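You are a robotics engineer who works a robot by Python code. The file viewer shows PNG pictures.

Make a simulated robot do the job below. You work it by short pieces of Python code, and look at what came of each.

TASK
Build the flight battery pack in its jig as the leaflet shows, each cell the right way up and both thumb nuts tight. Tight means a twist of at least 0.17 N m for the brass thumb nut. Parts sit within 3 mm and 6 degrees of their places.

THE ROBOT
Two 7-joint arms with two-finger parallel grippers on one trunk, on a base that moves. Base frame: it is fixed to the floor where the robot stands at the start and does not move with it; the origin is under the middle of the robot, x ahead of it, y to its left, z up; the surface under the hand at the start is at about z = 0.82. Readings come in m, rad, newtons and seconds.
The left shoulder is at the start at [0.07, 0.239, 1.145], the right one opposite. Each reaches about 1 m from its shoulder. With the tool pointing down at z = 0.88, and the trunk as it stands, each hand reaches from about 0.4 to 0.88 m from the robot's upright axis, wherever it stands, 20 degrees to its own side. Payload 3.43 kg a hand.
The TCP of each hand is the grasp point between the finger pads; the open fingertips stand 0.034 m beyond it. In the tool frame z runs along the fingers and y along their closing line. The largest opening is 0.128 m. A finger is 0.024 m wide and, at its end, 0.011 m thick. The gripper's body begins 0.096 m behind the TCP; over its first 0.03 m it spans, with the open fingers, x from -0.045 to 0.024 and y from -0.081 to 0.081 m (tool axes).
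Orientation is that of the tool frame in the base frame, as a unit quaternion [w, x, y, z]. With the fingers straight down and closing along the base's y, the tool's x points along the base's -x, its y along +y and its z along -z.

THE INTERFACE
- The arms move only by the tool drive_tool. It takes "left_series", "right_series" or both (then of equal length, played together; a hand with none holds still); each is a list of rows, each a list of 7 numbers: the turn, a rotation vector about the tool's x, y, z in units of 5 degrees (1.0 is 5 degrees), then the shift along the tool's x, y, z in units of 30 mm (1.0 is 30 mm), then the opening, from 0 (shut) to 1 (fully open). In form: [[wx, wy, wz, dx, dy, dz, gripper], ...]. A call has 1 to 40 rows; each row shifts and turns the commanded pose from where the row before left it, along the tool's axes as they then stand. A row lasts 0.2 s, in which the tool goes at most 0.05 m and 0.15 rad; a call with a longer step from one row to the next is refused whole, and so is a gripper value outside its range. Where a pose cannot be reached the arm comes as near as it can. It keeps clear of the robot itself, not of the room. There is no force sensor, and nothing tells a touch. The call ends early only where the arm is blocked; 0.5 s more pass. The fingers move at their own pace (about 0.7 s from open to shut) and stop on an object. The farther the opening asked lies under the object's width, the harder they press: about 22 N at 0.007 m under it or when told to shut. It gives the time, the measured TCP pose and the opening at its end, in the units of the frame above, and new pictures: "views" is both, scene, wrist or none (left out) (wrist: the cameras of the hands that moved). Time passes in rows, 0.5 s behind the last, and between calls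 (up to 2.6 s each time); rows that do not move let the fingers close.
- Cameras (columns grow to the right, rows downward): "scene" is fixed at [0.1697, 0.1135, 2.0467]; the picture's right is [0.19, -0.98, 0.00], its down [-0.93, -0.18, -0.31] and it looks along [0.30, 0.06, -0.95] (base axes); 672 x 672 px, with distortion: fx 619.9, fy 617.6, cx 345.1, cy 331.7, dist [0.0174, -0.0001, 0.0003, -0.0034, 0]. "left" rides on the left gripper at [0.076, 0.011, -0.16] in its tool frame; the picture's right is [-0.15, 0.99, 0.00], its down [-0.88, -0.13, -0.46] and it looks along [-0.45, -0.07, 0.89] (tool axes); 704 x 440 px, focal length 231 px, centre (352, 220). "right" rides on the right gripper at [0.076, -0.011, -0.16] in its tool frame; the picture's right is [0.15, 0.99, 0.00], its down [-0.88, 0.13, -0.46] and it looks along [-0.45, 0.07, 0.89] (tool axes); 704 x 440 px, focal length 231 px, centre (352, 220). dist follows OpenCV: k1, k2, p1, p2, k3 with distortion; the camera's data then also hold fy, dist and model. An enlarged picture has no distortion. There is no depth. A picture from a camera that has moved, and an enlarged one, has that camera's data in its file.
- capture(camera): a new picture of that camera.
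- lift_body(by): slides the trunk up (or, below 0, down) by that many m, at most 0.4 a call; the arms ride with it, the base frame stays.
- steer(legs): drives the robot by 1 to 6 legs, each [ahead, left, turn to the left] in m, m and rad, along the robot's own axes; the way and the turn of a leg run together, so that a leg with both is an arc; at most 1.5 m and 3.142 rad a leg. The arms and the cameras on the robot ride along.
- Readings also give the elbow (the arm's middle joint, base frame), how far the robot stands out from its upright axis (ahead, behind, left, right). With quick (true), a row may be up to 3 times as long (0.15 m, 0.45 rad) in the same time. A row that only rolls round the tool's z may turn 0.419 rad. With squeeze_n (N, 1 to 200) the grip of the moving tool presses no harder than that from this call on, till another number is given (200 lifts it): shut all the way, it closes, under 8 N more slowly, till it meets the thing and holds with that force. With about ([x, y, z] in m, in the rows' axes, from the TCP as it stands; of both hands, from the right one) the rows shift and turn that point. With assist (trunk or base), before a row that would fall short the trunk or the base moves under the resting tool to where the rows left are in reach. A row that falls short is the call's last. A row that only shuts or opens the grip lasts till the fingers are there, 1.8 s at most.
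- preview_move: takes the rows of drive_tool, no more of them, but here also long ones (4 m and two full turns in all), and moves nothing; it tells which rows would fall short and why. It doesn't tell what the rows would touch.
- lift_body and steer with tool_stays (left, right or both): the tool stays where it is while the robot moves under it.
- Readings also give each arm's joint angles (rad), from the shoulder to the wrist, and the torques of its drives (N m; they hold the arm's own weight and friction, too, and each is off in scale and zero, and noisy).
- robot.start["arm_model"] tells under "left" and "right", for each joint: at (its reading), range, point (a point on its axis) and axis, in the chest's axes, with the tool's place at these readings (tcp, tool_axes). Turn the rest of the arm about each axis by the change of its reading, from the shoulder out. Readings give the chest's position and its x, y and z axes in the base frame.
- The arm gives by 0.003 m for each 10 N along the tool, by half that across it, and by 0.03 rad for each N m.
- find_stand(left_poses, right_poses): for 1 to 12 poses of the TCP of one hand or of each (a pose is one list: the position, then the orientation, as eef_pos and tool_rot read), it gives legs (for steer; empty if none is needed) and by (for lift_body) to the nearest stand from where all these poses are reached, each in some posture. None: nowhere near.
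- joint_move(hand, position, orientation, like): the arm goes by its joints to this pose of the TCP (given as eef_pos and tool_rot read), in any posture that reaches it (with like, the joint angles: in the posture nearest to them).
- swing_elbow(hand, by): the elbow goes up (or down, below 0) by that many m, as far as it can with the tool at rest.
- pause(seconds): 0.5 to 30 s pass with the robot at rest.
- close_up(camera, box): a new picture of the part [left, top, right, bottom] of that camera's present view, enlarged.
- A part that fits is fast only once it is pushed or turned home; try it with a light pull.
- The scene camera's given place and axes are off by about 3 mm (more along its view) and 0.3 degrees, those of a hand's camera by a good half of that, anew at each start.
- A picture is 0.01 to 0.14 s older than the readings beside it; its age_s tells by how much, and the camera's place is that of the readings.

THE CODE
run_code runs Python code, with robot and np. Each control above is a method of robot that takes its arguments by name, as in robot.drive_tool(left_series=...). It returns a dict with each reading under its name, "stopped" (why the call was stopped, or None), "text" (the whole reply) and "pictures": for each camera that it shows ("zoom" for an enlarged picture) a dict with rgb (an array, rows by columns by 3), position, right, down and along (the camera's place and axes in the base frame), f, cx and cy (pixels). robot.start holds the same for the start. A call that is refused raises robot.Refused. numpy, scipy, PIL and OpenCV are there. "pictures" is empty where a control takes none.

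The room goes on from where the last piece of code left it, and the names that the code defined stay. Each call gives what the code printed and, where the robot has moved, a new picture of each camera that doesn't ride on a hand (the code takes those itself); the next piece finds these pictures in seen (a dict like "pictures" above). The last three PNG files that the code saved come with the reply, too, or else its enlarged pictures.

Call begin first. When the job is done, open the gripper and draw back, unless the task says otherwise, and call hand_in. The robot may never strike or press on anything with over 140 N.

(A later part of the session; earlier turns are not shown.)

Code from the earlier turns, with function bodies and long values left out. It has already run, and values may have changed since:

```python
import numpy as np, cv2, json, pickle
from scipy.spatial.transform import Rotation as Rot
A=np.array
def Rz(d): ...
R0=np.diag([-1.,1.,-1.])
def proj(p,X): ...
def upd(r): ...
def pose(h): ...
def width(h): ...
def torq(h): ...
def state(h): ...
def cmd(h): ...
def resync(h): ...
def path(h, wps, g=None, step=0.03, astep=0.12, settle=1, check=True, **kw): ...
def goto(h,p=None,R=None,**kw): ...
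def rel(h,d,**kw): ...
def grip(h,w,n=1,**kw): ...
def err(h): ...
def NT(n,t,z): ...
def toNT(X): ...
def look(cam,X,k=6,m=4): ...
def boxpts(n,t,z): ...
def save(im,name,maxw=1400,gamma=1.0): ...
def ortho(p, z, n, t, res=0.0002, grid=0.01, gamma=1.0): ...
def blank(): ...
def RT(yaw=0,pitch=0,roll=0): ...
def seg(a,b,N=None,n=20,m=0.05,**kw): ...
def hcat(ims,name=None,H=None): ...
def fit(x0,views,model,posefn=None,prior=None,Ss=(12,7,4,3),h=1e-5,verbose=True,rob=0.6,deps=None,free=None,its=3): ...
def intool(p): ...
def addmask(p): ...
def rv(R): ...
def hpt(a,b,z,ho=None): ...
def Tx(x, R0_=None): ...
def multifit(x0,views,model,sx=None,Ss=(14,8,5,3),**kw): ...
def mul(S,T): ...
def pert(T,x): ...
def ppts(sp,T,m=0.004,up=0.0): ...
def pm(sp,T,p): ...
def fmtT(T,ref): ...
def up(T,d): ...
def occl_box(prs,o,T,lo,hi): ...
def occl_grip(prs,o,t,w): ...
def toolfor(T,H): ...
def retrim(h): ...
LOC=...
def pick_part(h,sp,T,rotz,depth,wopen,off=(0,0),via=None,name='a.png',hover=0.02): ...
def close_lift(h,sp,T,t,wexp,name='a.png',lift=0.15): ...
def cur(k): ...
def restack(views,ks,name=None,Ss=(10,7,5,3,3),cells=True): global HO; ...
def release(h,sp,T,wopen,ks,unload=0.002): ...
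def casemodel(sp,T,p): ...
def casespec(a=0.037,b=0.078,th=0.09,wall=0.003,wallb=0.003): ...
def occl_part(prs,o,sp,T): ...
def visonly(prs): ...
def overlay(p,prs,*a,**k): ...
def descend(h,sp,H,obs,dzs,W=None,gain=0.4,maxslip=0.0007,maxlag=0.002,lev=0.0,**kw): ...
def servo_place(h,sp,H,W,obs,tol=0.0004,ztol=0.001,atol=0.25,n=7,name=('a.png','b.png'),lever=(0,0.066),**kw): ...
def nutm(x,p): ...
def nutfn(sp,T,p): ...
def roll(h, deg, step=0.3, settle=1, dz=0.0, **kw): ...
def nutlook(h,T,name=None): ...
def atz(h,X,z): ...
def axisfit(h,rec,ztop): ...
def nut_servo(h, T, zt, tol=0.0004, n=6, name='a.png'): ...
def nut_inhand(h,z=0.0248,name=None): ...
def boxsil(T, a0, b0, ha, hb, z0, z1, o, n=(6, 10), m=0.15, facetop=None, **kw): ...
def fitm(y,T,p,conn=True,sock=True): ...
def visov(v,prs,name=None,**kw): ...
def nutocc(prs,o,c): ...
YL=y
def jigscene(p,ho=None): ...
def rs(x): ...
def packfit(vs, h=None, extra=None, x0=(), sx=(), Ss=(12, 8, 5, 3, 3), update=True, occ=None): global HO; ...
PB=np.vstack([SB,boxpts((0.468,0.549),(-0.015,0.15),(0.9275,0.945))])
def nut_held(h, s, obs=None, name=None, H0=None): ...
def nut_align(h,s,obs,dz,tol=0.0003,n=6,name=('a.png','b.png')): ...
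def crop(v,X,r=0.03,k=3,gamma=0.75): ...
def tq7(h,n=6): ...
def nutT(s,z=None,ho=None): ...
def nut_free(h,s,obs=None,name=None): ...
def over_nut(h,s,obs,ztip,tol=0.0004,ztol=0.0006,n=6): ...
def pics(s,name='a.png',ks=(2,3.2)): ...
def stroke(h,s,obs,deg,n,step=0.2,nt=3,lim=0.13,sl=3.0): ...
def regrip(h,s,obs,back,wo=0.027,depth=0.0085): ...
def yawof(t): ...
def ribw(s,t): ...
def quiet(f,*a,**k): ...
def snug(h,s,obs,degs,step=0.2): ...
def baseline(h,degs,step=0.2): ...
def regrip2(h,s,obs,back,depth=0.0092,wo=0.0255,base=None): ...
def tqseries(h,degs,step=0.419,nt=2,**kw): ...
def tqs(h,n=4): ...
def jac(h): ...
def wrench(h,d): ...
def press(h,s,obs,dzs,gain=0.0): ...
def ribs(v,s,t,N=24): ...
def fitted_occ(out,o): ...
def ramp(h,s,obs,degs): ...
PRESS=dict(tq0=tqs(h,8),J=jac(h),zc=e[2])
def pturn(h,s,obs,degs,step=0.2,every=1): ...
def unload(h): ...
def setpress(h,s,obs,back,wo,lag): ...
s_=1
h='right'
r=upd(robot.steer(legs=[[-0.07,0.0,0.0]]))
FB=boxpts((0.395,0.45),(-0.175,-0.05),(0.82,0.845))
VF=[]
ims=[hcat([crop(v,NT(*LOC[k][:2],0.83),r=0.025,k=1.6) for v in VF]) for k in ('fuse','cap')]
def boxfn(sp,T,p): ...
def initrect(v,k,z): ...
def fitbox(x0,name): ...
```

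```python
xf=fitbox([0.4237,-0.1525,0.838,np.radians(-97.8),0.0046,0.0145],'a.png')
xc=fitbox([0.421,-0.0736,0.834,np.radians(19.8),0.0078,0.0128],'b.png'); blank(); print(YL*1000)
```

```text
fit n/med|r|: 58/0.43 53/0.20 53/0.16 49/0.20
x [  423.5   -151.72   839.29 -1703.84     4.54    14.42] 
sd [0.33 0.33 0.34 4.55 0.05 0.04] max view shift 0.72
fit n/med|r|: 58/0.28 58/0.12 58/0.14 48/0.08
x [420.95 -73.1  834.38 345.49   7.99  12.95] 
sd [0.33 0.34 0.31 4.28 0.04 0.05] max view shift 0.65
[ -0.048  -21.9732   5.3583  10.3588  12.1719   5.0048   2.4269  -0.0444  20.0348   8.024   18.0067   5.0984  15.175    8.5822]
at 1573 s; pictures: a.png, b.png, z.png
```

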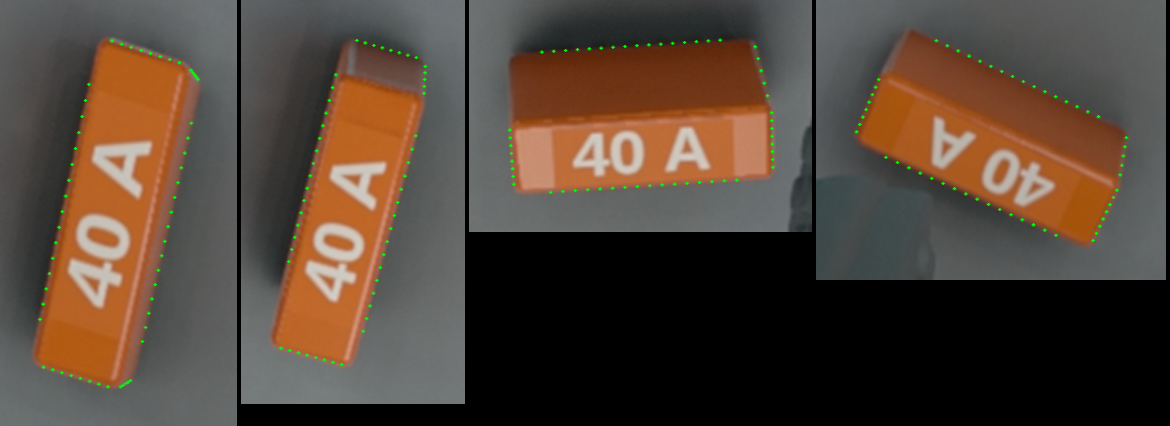

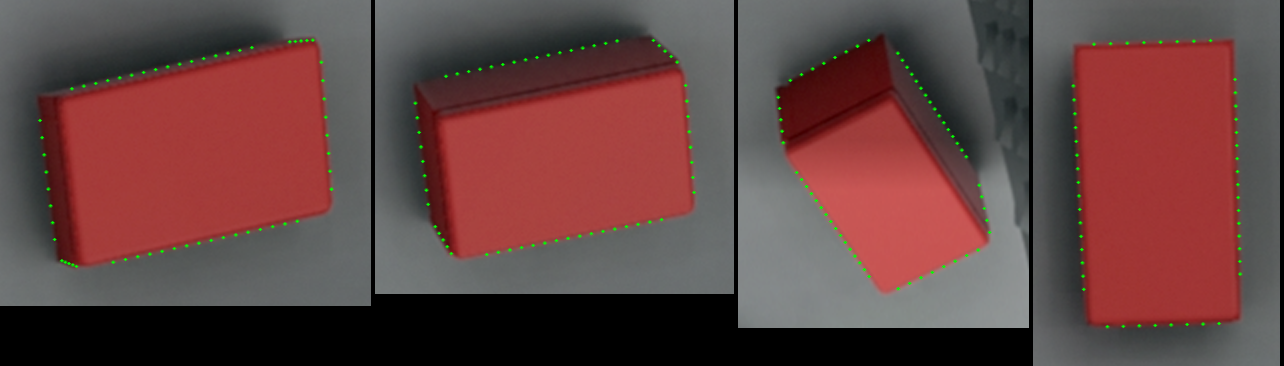

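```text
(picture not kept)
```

```python
FUSE=dict(a=xf[4],b=xf[5],th=xf[2]-0.8198,fn=boxfn,sr=(0.01,0.005,0.01)); CAP=dict(a=xc[4],b=xc[5],th=xc[2]-0.8198,fn=boxfn,sr=(0.01,0.005,0.01))
TF=Tx(xf[:4]); TC=Tx(xc[:4]); h='right'
goto(h,NT(0.43,-0.155,0.98),RT(-80),settle=1); roll(h,-107.6,step=0.4); retrim(h)
TF2,t,G=pick_part(h,FUSE,TF,-90,0.009,0.024)
print(fmtT(TF2,TF)); state(h); blank()
```

```text
Traceback (most recent call last):
  File "code158", line 3, in <module>
    goto(h,NT(0.43,-0.155,0.98),RT(-80),settle=1); roll(h,-107.6,step=0.4); retrim(h)
    ~~~~^^^^^^^^^^^^^^^^^^^^^^^^^^^^^^^^^^^^^^^^^
RuntimeError: preview: right hand would fall short: row 2 (row 2: joint 4 at its end (1 is at the shoulder); short by 0.005 m and 0.0 rad; the last pose is in reach with the trunk moved by 0.05 m; with assist the robot looks for a place from which the rows are in reach)
at 1573 s; pictures: scene
```

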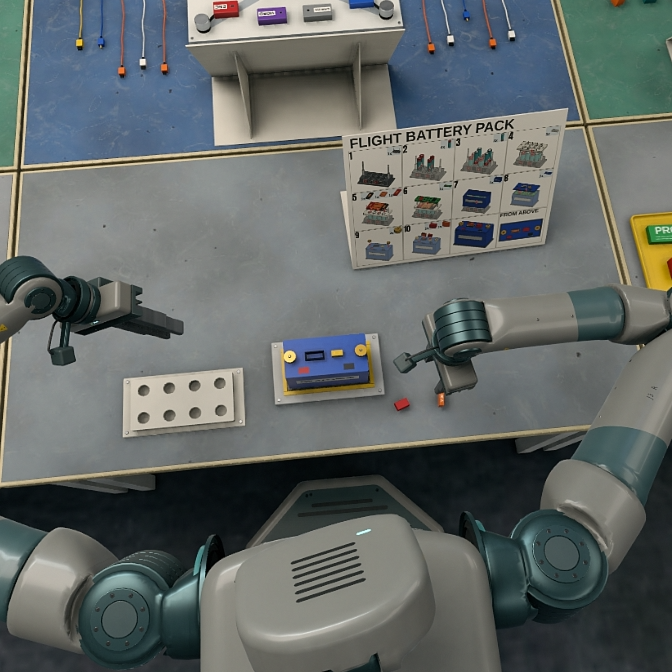

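```python
r=upd(robot.lift_body(by=0.06,tool_stays='both')); print(r['stopped'],r['chest position']); retrim('left'); retrim('right')
h='right'; goto(h,NT(0.44,-0.15,0.965),RT(-80),settle=1); roll(h,-107.6,step=0.4); retrim(h)
TF2,t,G=pick_part(h,FUSE,TF,-90,0.009,0.024)
print(fmtT(TF2,TF)); state(h); blank()
```

```text
None [0.042, 0.0828, 1.3248]
right p [ 0.4503 -0.0244  0.8965] ypr [-170.94   -0.11   -0.12] w 0.024 q [ 0.84  0.87 -1.38  2.39 -2.16  1.64  1.57]
tool-wanted (tool axes) [  1.5    0.47 -32.71] mm [ 0.08 -0.16 -0.26] deg fit 0.18/53 part z 0.8387 err [0. 0. 0.]
tool-wanted (tool axes) [  0.59  -1.07 -21.43] mm [ 0.2  -0.19 -0.08] deg fit 0.16/57 part z 0.8388 err [-0.7  2.   1.8]
tool-wanted (tool axes) [-0.09 -0.55 -1.83] mm [0.01 0.26 0.22] deg fit 0.23/56 part z 0.8392 err [-0.6  0.6  0.8]
tool-wanted (tool axes) [-0.24  0.01 -1.01] mm [0.08 0.18 0.26] deg fit 0.21/53 part z 0.8391 err [-0.3  1.6 -0.6]
tool-wanted (tool axes) [-0.4  -0.47 -0.26] mm [-0.09  0.19  0.28] deg fit 0.21/56 part z 0.8392 err [0.8 2.7 0.1]
[ 0.52 -1.72 -0.1 ] mm [ 0.    0.   -0.19] deg
right p [ 0.4486 -0.0228  0.8644] ypr [-171.4     0.23    0.02] w 0.024 q [ 0.78  0.86 -1.4   2.34 -2.25  1.6   1.56]
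at 1583 s; pictures: scene, a.png, z.png
```

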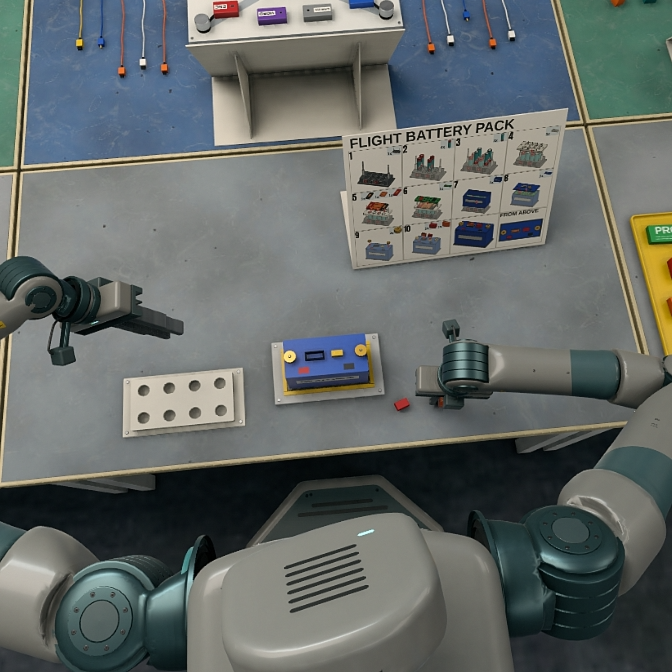

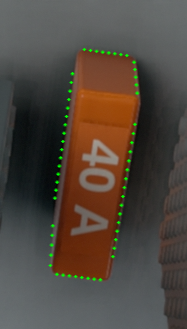

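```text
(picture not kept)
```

```python
h='right'
HF=close_lift(h,FUSE,TF2,t,0.0085,lift=0.06); print(HF[0]*1000,rv(HF[1]@(Rz(-90)@R0)))
def lidT(a,b,z): 
    T=cur(1); return T[0]+T[1]@A([a,b,z]),T[1]
def seatW(k,dz=0.0):
    T=lidT(YL[7],YL[8],FUSE['th']+dz) if k=='fuse' else lidT(YL[0],YL[1],CAP['th']+dz)
    return T
retrim('left'); path('left',[(NT(0.585,0.29,0.99),RT(0,0,-45))],settle=1); state('left')
w=toolfor(seatW('fuse',0.03),HF)
retrim(h); path(h,[(NT(0.47,-0.13,1.02),RT(-150)),(NT(0.51,-0.02,1.04),RT(-110)),up(w,0.03)],settle=2); retrim(h); goto(h,*w,settle=2); state(h)
PLACED={}
def part_held(h,sp,H0,k,obs=None,name=None,Ss=(12,8,5,3,3)):
    c=mul(pose(h),H0); pts=np.vstack([PB,ppts(sp,c)]); vs=[addmask(look(cc,pts)) for cc in [h]+([obs] if obs else [])]
    def extra(y,p,t,js,ho):
        T=mul(t,pert(H0,y)); o=p['position']; occl_part(js,o,sp,T); out=pm(sp,T,p); L=cur(1); y_=YL
        fitted_occ(out,o)
        for kk,(sp2,T2) in PLACED.items(): occl_part(out,o,sp2,T2)
        if k=='fuse': 
            occl_box(out,o,L,(y_[7]-y_[9]-.0005,y_[8]-y_[10]-.0005,-0.001),(y_[7]+y_[9]+.0005,y_[8]+y_[10]+.0005,y_[13]+.0005))
        return out
    y,t=packfit(vs,h,extra,np.zeros(6),(0.0003,0.0004,0.0004,0.004,0.003,0.005),Ss=Ss)
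    H=pert(H0,y); T=mul(t,H); W=seatW(k); bot=W[1].T@(T[0]-T[1][:,2]*sp['th']-(W[0]-W[1][:,2]*sp['th']))
    print('bottom-seat',np.round(bot*1000,2),'rot',np.round(rv(W[1].T@T[1]),2),'slip',fmtT(H,H0),packfit.txt,'err',np.round(toNT(err(h)[0]),1),'w',width(h))
    if name:
        for v,nm in zip(packfit.views,name): visov(v,packfit.model(v),nm,m=40)
    return bot,T,H,t
bot,T,HF,t=part_held(h,FUSE,HF,'fuse','left',('b.png','c.png'))
```

```text
width 0.0082
in hand change [-0.28  0.04 -0.69] mm [-0.   -0.01  0.28] deg fit 0.12/17 w 0.0082
[ 0.3507 -0.0626 25.9526] [ 0.0832 -0.1857 -0.5583]
left p [0.4776 0.446  0.9898] ypr [ 16.8   -0.   -45.04] w 0.0198 q [ 1.34  1.12 -1.74  1.9  -1.05  0.75 -2.72]
right p [0.4611 0.2318 1.0017] ypr [-74.47   0.41  -0.03] w 0.0082 q [ 1.28  0.24 -1.51  2.03 -1.83  1.68  0.2 ]
bottom-seat [-0.7   2.45 30.73] rot [ 0.11 -0.05 -0.36] slip [0.38 0.43 1.01] mm [ 0.05 -0.04 -0.02] deg fit 0.47/213 0.19/307 dx 1.7 HO [ 0.27  0.38 -1.85] err [-0.6  1.9 -1. ] w 0.0082
at 1592 s; pictures: scene, a.png, b.png, c.png
```

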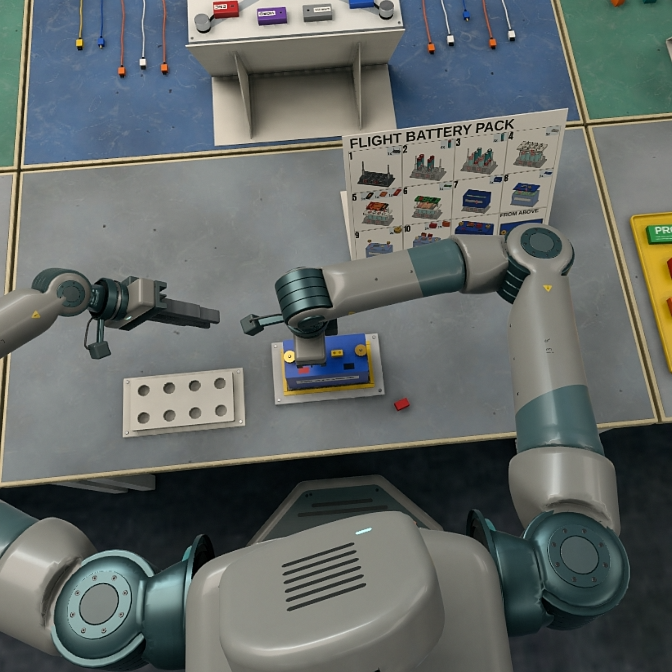

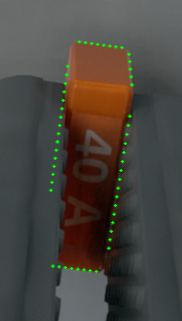

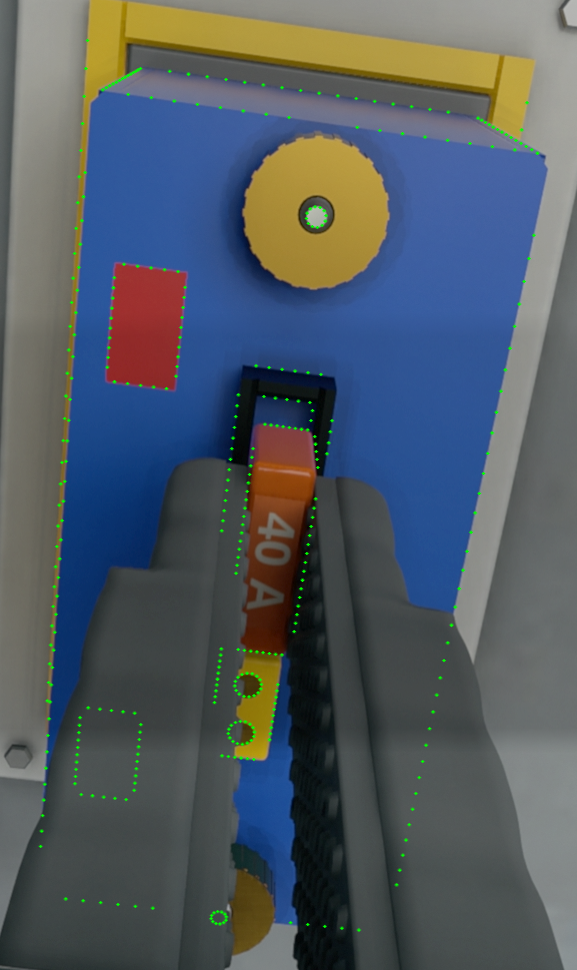

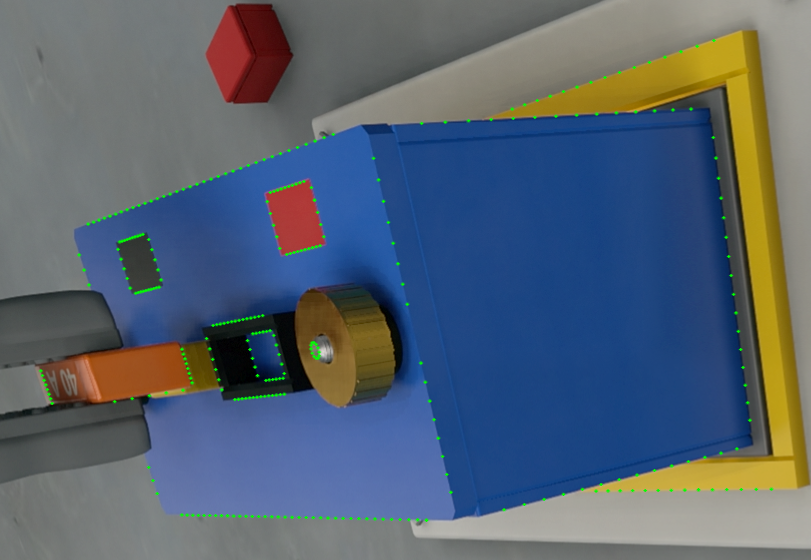

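```python
def part_align(h,sp,H,k,obs,dz,tol=0.0003,n=7):
    for i in range(n):
        bot,T,H,t=part_held(h,sp,H,k,obs); assert max(packfit.med)<0.7
        W=seatW(k); d=A([0,0,dz])-bot; a=rv(W[1].T@T[1])
        if np.abs(d[:2]).max()<tol and abs(d[2])<0.0008 and np.abs(a).max()<0.7: return bot,T,H,t
        if i==n-1: break
        g=0.92 if np.abs(d).max()>0.002 else 0.55; v=np.where(np.abs(a)>0.45,a,0)*0.7; dR=W[1]@Rot.from_rotvec(-np.radians(v)).as_matrix()@W[1].T
        pc,Rc=cmd(h); pb=T[0]-T[1][:,2]*sp['th']; arm=t[0]-pb
        goto(h,pc+W[1]@d*g+dR@arm-arm,dR@Rc,step=0.005,settle=2)
    print('not converged'); return bot,T,H,t
def ppics(k,name='a.png',ks=(2.4,4),r=0.026): 
    X=seatW(k,-0.008)[0]; hcat([crop(v,X,r=r,k=kk) for v,kk in zip(packfit.views,ks)],name)
bot,T,HF,t=part_align(h,FUSE,HF,'fuse','left',0.0115); print(HF[0]*1000,rv(HF[1]@(Rz(-90)@R0))); ppics('fuse')
hcat([visov(v,pm(FUSE,T,v)+fitm(YL,cur(1),v,conn=False),k=kk,m=15) for v,kk in zip(packfit.views,(3,4))],'b.png'); blank()
```

```text
bottom-seat [-0.7   2.48 30.75] rot [ 0.11 -0.05 -0.31] slip [0.01 0.07 0.18] mm [ 0.   -0.01  0.07] deg fit 0.47/212 0.18/307 dx 1.7 HO [ 0.27  0.34 -1.65] err [-0.6  1.9 -1. ] w 0.0082
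bottom-seat [ 1.    1.29 13.2 ] rot [ 0.16  0.16 -0.61] slip [-0.18  0.12  0.15] mm [ 0.02  0.15 -0.21] deg fit 0.55/177 0.19/311 dx 1.3 HO [ 0.27  0.34 -1.65] err [-0.8  2.5 -1. ] w 0.0082
bottom-seat [-0.03 -0.08 11.89] rot [ 0.07  0.18 -0.12] slip [ 0.12 -0.15 -0.06] mm [-0.05  0.04 -0.02] deg fit 0.51/186 0.17/291 dx 0.6 HO [ 0.27  0.34 -1.65] err [-0.7  3.4 -0.6] w 0.0082
[ 0.8244  0.2629 24.6836] [ 0.2252 -0.1698 -0.3758]
at 1594 s; pictures: scene, a.png, b.png, z.png
```

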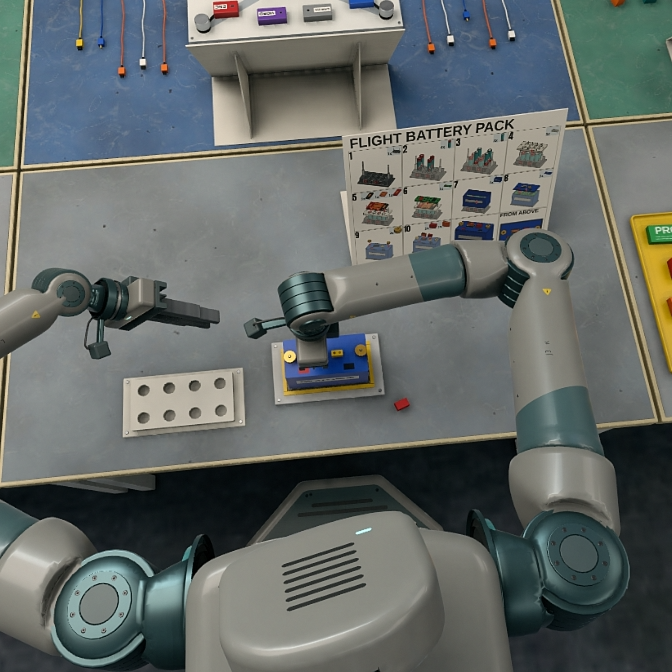

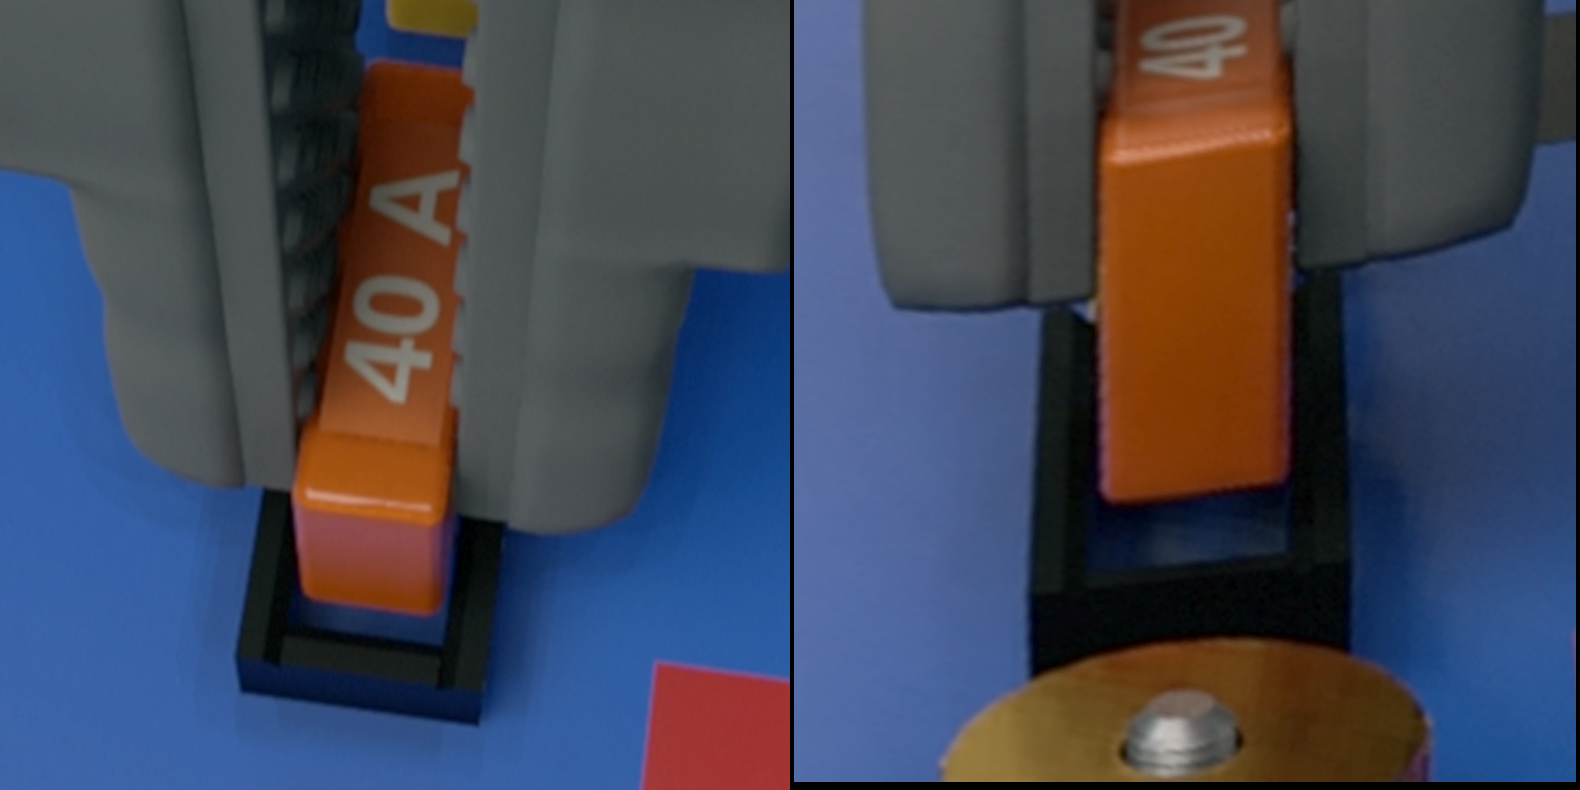

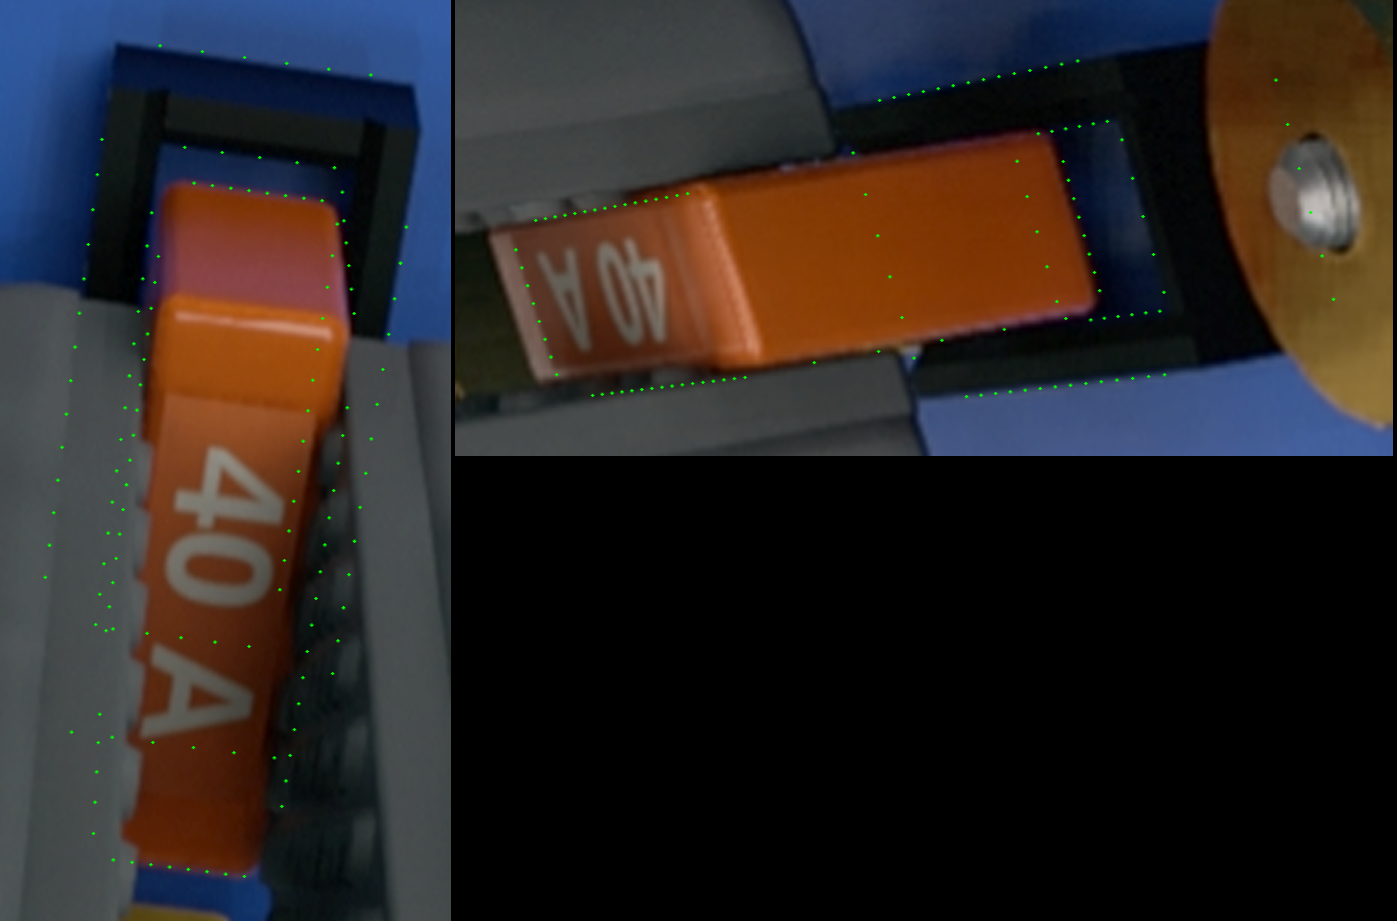

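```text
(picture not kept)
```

```python
HF=(A([0.0007,0.0,0.0248]),Rz(90)@R0@np.eye(3) if False else HF[1]); 
def part_down(h,sp,H,k,obs,dzs,gain=0.3,maxlag=0.002):
    bot,T,H1,t=part_held(h,sp,H,k,obs); z=t[0][2]; W=seatW(k)
    for dz in dzs:
        d=-bot*gain; d[2]=-dz; z-=dz; rel(h,W[1]@d,step=0.002,settle=2); bot,T,H1,t=part_held(h,sp,H,k,obs); lag=t[0][2]-z
        print('   lag %.2f tips over lid %.1f'%(lag*1000,(t[0][2]-0.034-0.9273)*1000),'tq',torq(h)[:4])
        if lag>maxlag or np.abs(H1[0]-H[0]).max()>0.001 or np.abs(rv(H[1].T@H1[1])).max()>1.2: print('HALT'); break
    return bot,T,H1,t
bot,T,H1,t=part_down(h,FUSE,HF,'fuse','left',[0.0015]*4+[0.001]*8); ppics('fuse'); blank()
```

```text
bottom-seat [-0.05 -0.1  11.87] rot [ 0.08  0.22 -0.16] slip [0.25 0.1  0.05] mm [-0.    0.03 -0.04] deg fit 0.56/185 0.16/292 dx 0.6 HO [ 0.27  0.34 -1.65] err [-0.7  3.4 -0.6] w 0.0082
bottom-seat [-0.01 -0.29 10.64] rot [ 0.15  0.2  -0.18] slip [0.22 0.08 0.  ] mm [ 0.07  0.07 -0.08] deg fit 0.69/185 0.16/282 dx 1.0 HO [ 0.27  0.34 -1.65] err [ 0.4  1.5 -1. ] w 0.0082
   lag 0.33 tips over lid 20.9 tq [24.74 -0.7   8.28  2.8 ]
bottom-seat [ 0.32 -0.24  8.46] rot [ 0.11  0.12 -0.1 ] slip [ 0.28 -0.04 -0.22] mm [ 0.01  0.02 -0.04] deg fit 0.63/173 0.18/261 dx 1.2 HO [ 0.27  0.34 -1.65] err [-0.3  2.7 -0.8] w 0.0082
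   lag -0.14 tips over lid 19.0 tq [23.68 -0.21  7.64  3.29]
bottom-seat [ 0.22 -0.35  7.46] rot [ 0.32 -0.05 -0.17] slip [ 0.27 -0.06 -0.25] mm [ 0.01  0.01 -0.05] deg fit 0.74/169 0.18/260 dx 0.6 HO [ 0.27  0.34 -1.65] err [-0.5  1.5  1. ] w 0.0082
   lag 0.39 tips over lid 18.0 tq [22.77  0.54  6.53  3.99]
bottom-seat [0.05 0.3  8.53] rot [ 0.13 -0.09 -0.15] slip [0.15 0.55 1.07] mm [-0.11  0.04  0.  ] deg fit 0.52/166 0.19/253 dx 0.6 HO [ 0.27  0.34 -1.65] err [-0.3  2.2  0.2] w 0.0082
   lag 1.64 tips over lid 17.7 tq [21.92  0.    5.61  3.17]
HALT
at 1598 s; pictures: scene, a.png, z.png
```

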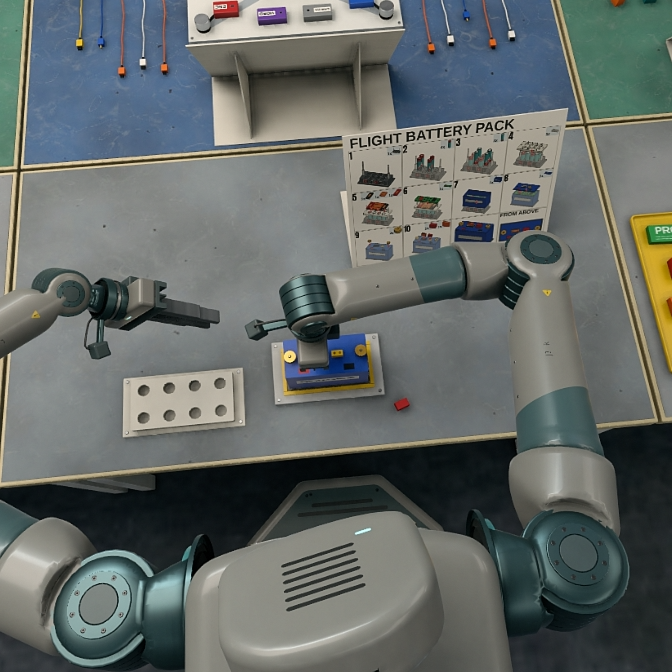

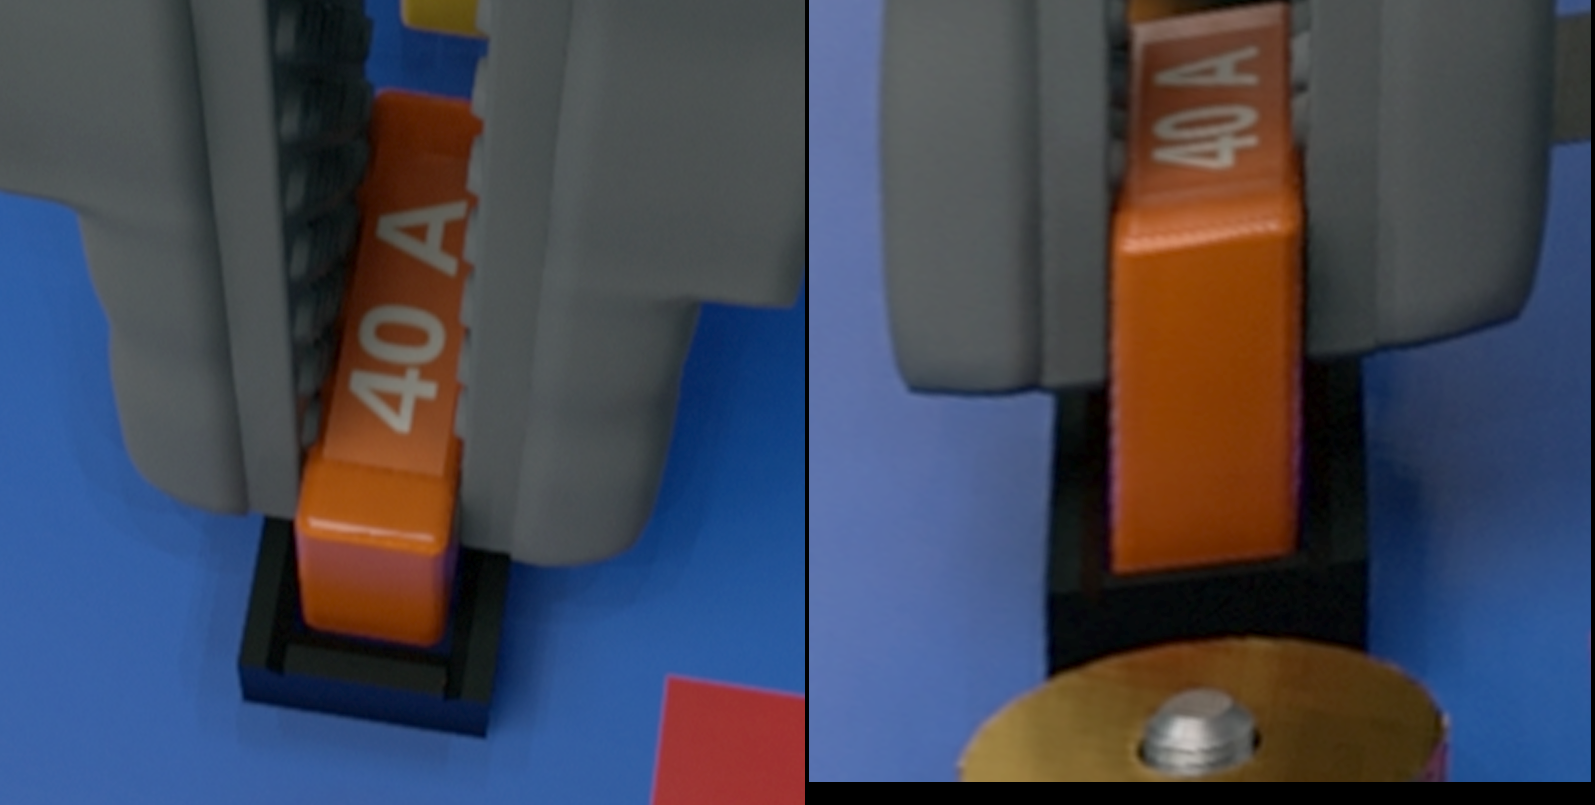

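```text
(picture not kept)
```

```python
def toolpatch(v,H,sp,m=0.0):
    q=intool(v); a=np.arange(-0.003,0.003,0.0001); b=np.arange(-0.008,0.008,0.0001); Aa,Bb=np.meshgrid(a,b)
    X=H[0]+np.stack([Aa,Bb,0*Aa],-1).reshape(-1,3)@H[1].T; u=(proj(q,X)-0.5).reshape(len(b),len(a),2).astype(np.float32)
    return cv2.remap(v['rgb'],u[...,0],u[...,1],cv2.INTER_LINEAR)[...,2].astype(np.float32)
def toolonly(h,obs,sp,H,k):
    pts=np.vstack([PB,ppts(sp,mul(pose(h),H))]); vs=[addmask(look(cc,pts)) for cc in [h]+([obs] if obs else [])]
    def extra(y,p,t,js,ho): occl_part(js,p['position'],dict(sp,a=sp['a']+0.0005,b=sp['b']+0.0005,occ=0.002),mul(t,H)); return []
    y,t=packfit(vs,h,extra); T=mul(t,H); W=seatW(k); bot=W[1].T@(T[0]-T[1][:,2]*sp['th']-(W[0]-W[1][:,2]*sp['th']))
    return bot,t,np.round(rv(W[1].T@T[1]),2)
def push(h,sp,H,k,obs,dzs,maxlag=0.0045,gain=0.0):
    for dz in dzs:
        rel(h,[0,0,-dz],step=0.002,settle=2); PUSH['z']-=dz; W=wrench(h,torq(h)-PRESS['tq0']); bot,t,a=toolonly(h,obs,sp,H,k); lag=t[0][2]-PUSH['z']
        sh=cv2.phaseCorrelate(PUSH['ref'],toolpatch(packfit.views[0],H,sp))[0] if k=='fuse' else (0,0)
        print('bottom',np.round(bot*1000,2),'rot',a,'lag %.2f'%(lag*1000),'F',np.round(toNT(W[:3]),1),'text shift mm',np.round(A(sh)*0.1,2),packfit.txt)
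        if lag>maxlag or bot[2]<-0.0012 or np.abs(sh).max()>5: print('HALT'); break
    return bot,t
bot,t,a=toolonly(h,'left',FUSE,HF,'fuse'); PUSH=dict(z=t[0][2]-0.00164,ref=toolpatch(packfit.views[0],HF,FUSE)); print(np.round(bot*1000,2),packfit.txt)
PRESS.update(tq0=A([24.2,-0.45,7.95,3.05,*torq(h)[4:]]),J=jac(h))
bot,t=push(h,FUSE,HF,'fuse','left',[0.001]*10); ppics('fuse'); blank()
```

```text
[-0.08 -0.24  7.22] fit 0.60/158 0.16/242 dx 0.6 HO [ 0.27  0.34 -1.65]
bottom [-0.04 -0.31  6.11] rot [ 0.18 -0.02 -0.12] lag 1.53 F [ 0.1 -1.7  5.8] text shift mm [ 0. -0.] fit 0.67/158 0.18/240 dx 1.1 HO [ 0.27  0.34 -1.65]
bottom [-0.07 -0.3   5.79] rot [ 0.25 -0.04 -0.1 ] lag 2.21 F [ 0.2 -2.4  8.2] text shift mm [ 0.   -0.01] fit 0.74/155 0.17/238 dx 1.0 HO [ 0.27  0.34 -1.65]
bottom [-0.1  -0.24  5.42] rot [ 0.11 -0.06 -0.15] lag 2.85 F [-0.4 -3.8  9.7] text shift mm [-0.    0.01] fit 0.63/155 0.19/240 dx 0.9 HO [ 0.27  0.34 -1.65]
bottom [-0.12 -0.24  5.13] rot [ 0.09 -0.05 -0.14] lag 3.56 F [ 0.4 -3.2 10.4] text shift mm [-0.01 -0.  ] fit 0.68/156 0.19/239 dx 0.7 HO [ 0.27  0.34 -1.65]
bottom [-0.15 -0.32  4.18] rot [ 0.25 -0.12 -0.06] lag 3.60 F [ 1.4 -0.2 11. ] text shift mm [ 0.01 -0.  ] fit 0.72/158 0.17/238 dx 0.7 HO [ 0.27  0.34 -1.65]
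bottom [-0.18 -0.31  4.1 ] rot [ 0.3  -0.13 -0.05] lag 4.52 F [ 1.3  0.4 11.9] text shift mm [ 0.02 -0.  ] fit 0.77/158 0.21/239 dx 0.7 HO [ 0.27  0.34 -1.65]
HALT
a.png scaled by 0.9950248756218906
at 1602 s; pictures: scene, a.png, z.png
```

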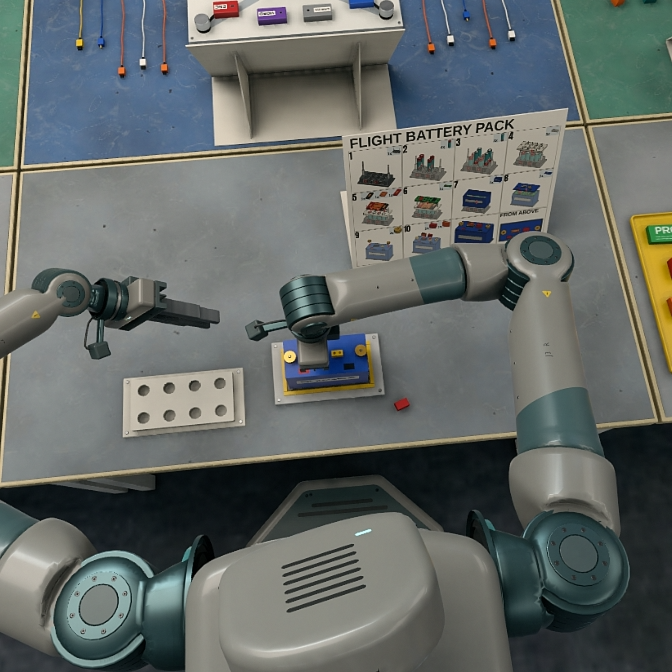

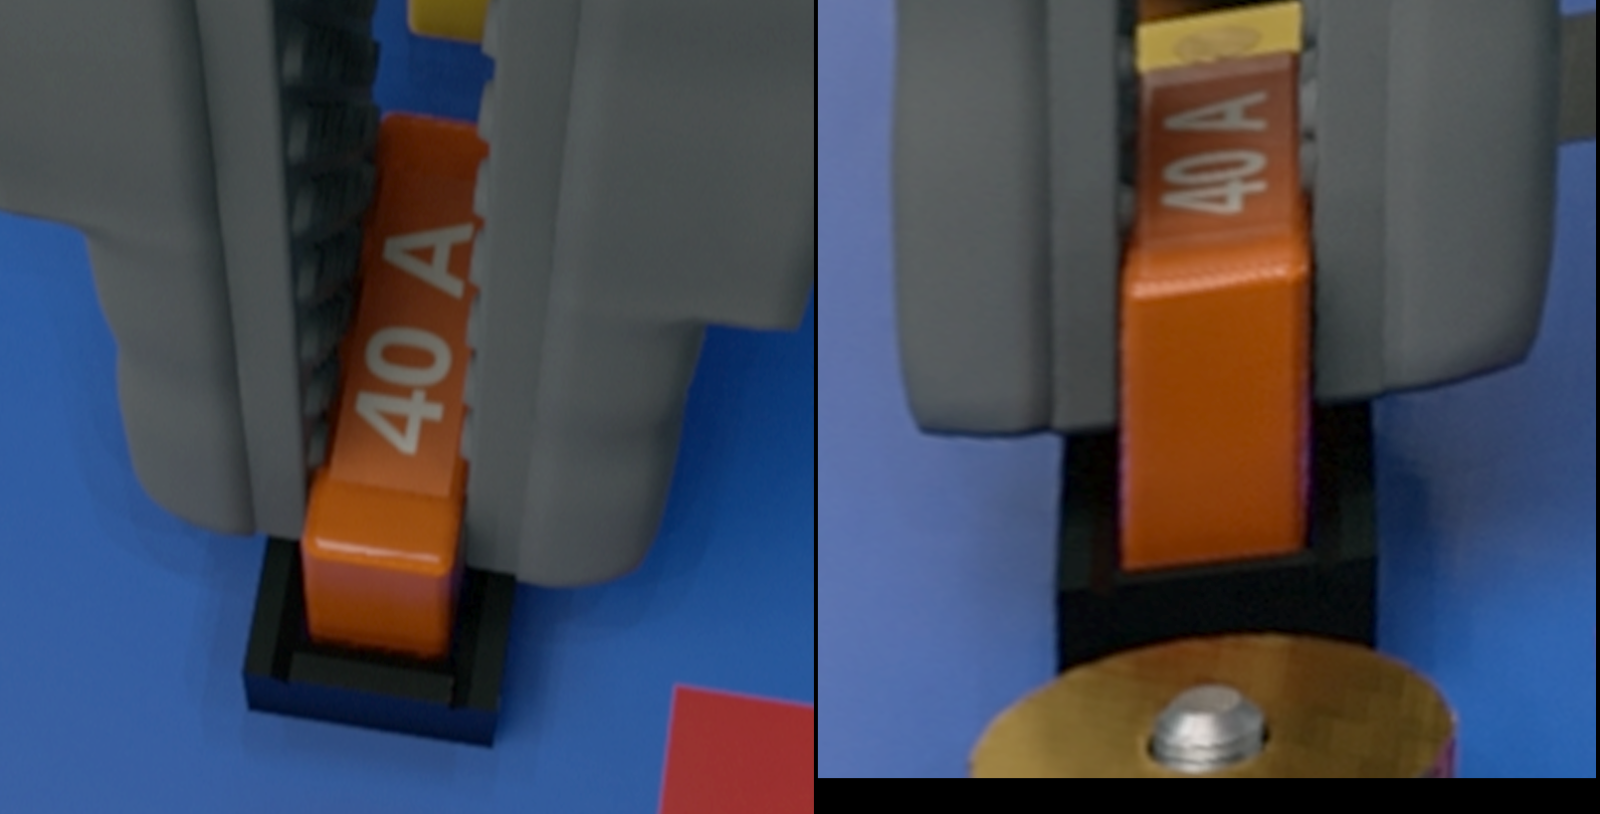

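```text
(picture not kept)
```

```python
bot,t=push(h,FUSE,HF,'fuse','left',[0.001]*10,maxlag=0.008); ppics('fuse'); blank()
```

```text
bottom [-0.21 -0.36  2.  ] rot [ 0.26 -0.08 -0.11] lag 3.43 F [ 0.6 -0.2  9.7] text shift mm [0.01 0.  ] fit 0.69/157 0.18/236 dx 1.1 HO [ 0.27  0.34 -1.65]
bottom [-0.22 -0.37  0.88] rot [ 0.29 -0.06 -0.12] lag 3.30 F [0.6 0.4 9.9] text shift mm [-0.   -0.01] fit 0.74/156 0.18/228 dx 2.2 HO [ 0.27  0.34 -1.65]
bottom [-0.26 -0.33  0.48] rot [ 0.29 -0.08 -0.15] lag 3.90 F [ 0.5  0.7 11. ] text shift mm [ 0.01 -0.01] fit 0.74/154 0.18/231 dx 0.9 HO [ 0.27  0.34 -1.65]
bottom [-0.28 -0.37  0.07] rot [ 0.32 -0.1  -0.14] lag 4.49 F [ 1.2  0.6 11. ] text shift mm [ 0.01 -0.01] fit 0.65/157 0.15/230 dx 0.9 HO [ 0.27  0.34 -1.65]
bottom [-0.3  -0.37 -0.07] rot [ 0.35 -0.11 -0.14] lag 5.35 F [ 0.6  0.6 13.7] text shift mm [ 0.02 -0.01] fit 0.72/156 0.18/229 dx 1.0 HO [ 0.27  0.34 -1.65]
bottom [-0.27 -0.34 -0.01] rot [ 0.3   0.02 -0.11] lag 6.41 F [-1.3 -1.5 15.8] text shift mm [ 0.   -0.01] fit 0.73/155 0.16/225 dx 1.0 HO [ 0.27  0.34 -1.65]
bottom [-0.27 -0.35 -0.2 ] rot [ 0.23 -0.17 -0.08] lag 7.22 F [ 0.8 -1.  19.1] text shift mm [ 0.01 -0.01] fit 0.77/156 0.17/224 dx 1.0 HO [ 0.27  0.34 -1.65]
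bottom [-0.2  -0.46 -0.51] rot [ 0.23 -0.11 -0.06] lag 7.91 F [-2.8 -2.5 22.6] text shift mm [ 0.01 -0.03] fit 0.74/157 0.19/228 dx 1.8 HO [ 0.27  0.34 -1.65]
bottom [-0.16 -0.54 -0.77] rot [ 0.18 -0.09 -0.06] lag 8.65 F [-2.8 -3.5 24.1] text shift mm [ 0.02 -0.11] fit 0.72/157 0.19/220 dx 1.8 HO [ 0.27  0.34 -1.65]
HALT
a.png scaled by 0.984009840098401
at 1609 s; pictures: scene, a.png, z.png
```

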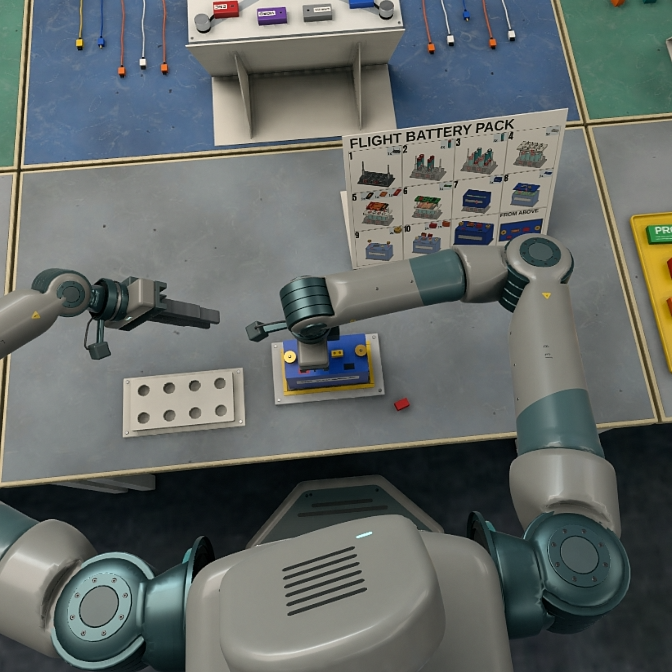

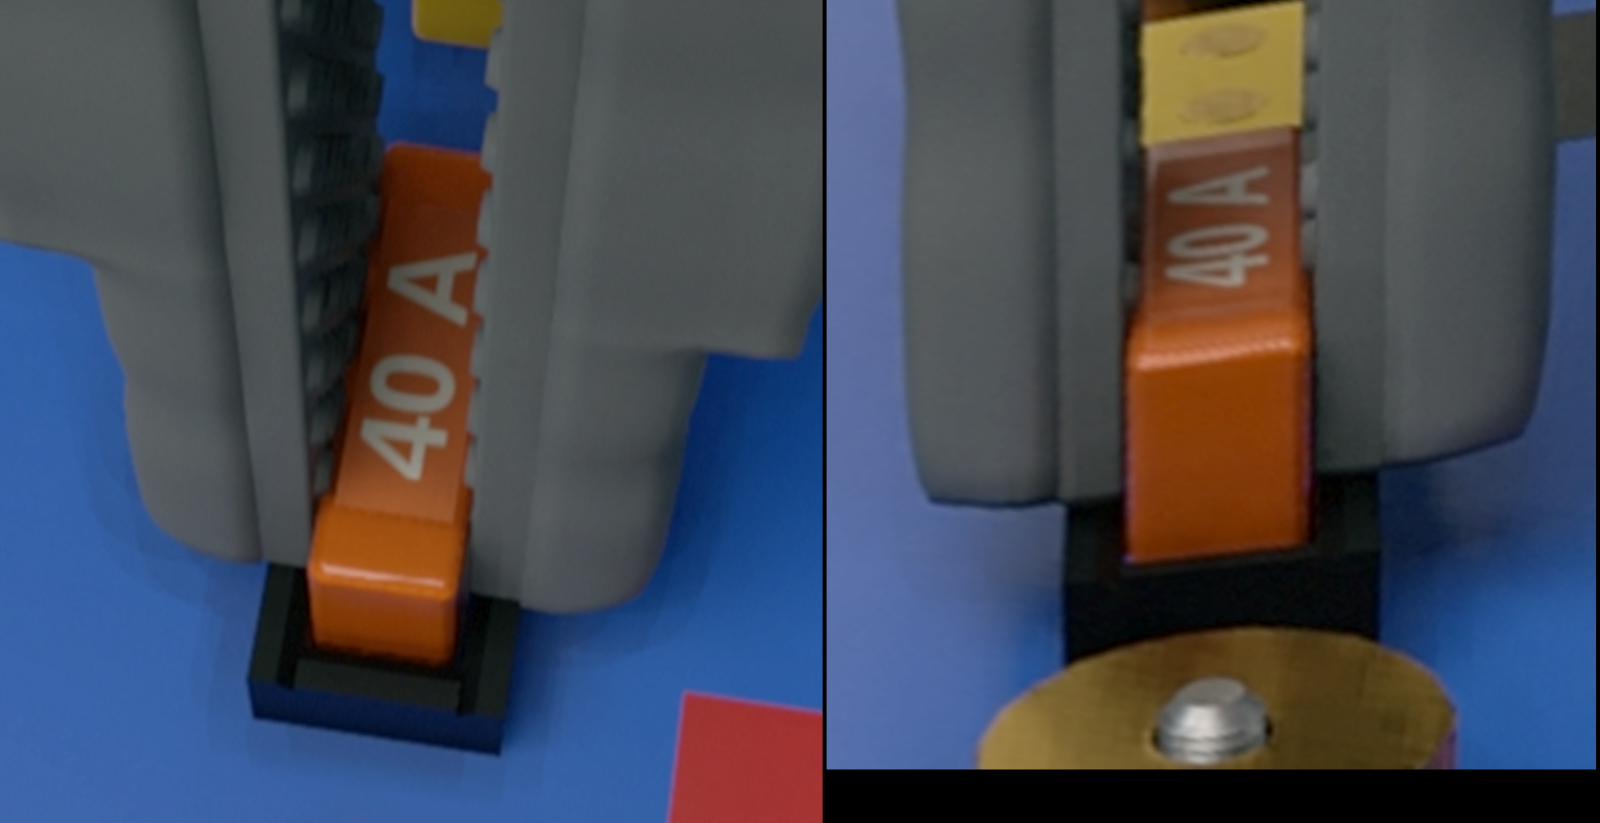

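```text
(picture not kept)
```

```python
h='right'
bot,t=push(h,FUSE,HF,'fuse','left',[-0.004],maxlag=0.02) 
bot,t=push(h,FUSE,HF,'fuse','left',[-0.003,-0.001,-0.001,-0.0007],maxlag=0.02)
rel(h,[0,0,-0.002],step=0.002); grip(h,0.02,n=2); rel(h,[0,0,0.035],step=0.006,settle=2); grip(h,0.06,n=2)
def part_free(sp,k,cams,name=None):
    W=seatW(k); pts=np.vstack([PB,ppts(sp,W)]); vs=[addmask(look(c,pts)) for c in cams]; th={c:(pose(c),width(c)) for c in ('left','right')}
    def extra(y,p,t,js,ho):
        T=pert(W,y); o=p['position']; occl_part(js,o,sp,T); out=pm(sp,T,p); L=cur(1); y_=YL; fitted_occ(out,o)
        for kk,(sp2,T2) in PLACED.items():
            if kk!=k: occl_part(out,o,sp2,T2)
        if k=='fuse': occl_box(out,o,L,(y_[7]-y_[9]-.0005,y_[8]-y_[10]-.0005,-0.002),(y_[7]+y_[9]+.0005,y_[8]+y_[10]+.0005,y_[13]+.0005))
        for c in th:
            if c!=p['cam']: occl_grip(out,o,*th[c]); occl_grip(js,o,*th[c])
        return out
    y,_=packfit(vs,None,extra,np.zeros(6),(0.001,0.001,0.002,0.01,0.01,0.02))
    print(k,'top against its seat',fmtT(pert(W,y),W),'sd',np.round(packfit.sd*1000,2),packfit.txt)
    if name:
        for v,nm in zip(packfit.views,name): visov(v,packfit.model(v),nm,m=40)
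    return pert(W,y)
Tfu=part_free(FUSE,'fuse',['right','left'],('b.png','c.png')); ppics('fuse'); PLACED['fuse']=(FUSE,Tfu)
```

```text
bottom [-0.16 -0.54 -0.64] rot [ 0.13 -0.   -0.05] lag 4.79 F [-1.8  0.1 14.7] text shift mm [ 0.02 -0.12] fit 0.64/154 0.20/229 dx 1.9 HO [ 0.27  0.34 -1.65]
bottom [-0.17 -0.56 -0.91] rot [ 0.12 -0.1  -0.08] lag 1.52 F [1.2 0.1 6.8] text shift mm [ 0.03 -0.13] fit 0.68/157 0.17/231 dx 1.4 HO [ 0.27  0.34 -1.65]
bottom [-0.24 -0.56 -0.71] rot [ 0.1  -0.09 -0.09] lag 0.71 F [1.7 2.2 1.4] text shift mm [ 0.03 -0.13] fit 0.66/157 0.17/233 dx 1.5 HO [ 0.27  0.34 -1.65]
bottom [-0.31 -0.58 -0.71] rot [ 0.09 -0.09 -0.09] lag -0.29 F [ 1.5  2.4 -1.1] text shift mm [ 0.04 -0.13] fit 0.68/157 0.17/232 dx 1.6 HO [ 0.27  0.34 -1.65]
bottom [-0.38 -0.58 -0.62] rot [ 0.08 -0.1  -0.07] lag -0.89 F [ 2.8  2.  -0.9] text shift mm [ 0.04 -0.12] fit 0.72/157 0.19/234 dx 1.5 HO [ 0.27  0.34 -1.65]
fuse top against its seat [ 0.11 -2.   -4.03] mm [ 0.18 -0.04 -0.45] deg sd [ 0.11  0.33  0.39 19.64 18.17  7.19] fit 0.50/364 0.24/373 dx 1.3 HO [-0.28  0.35 -1.14]
at 1616 s; pictures: scene, b.png, c.png, a.png
```

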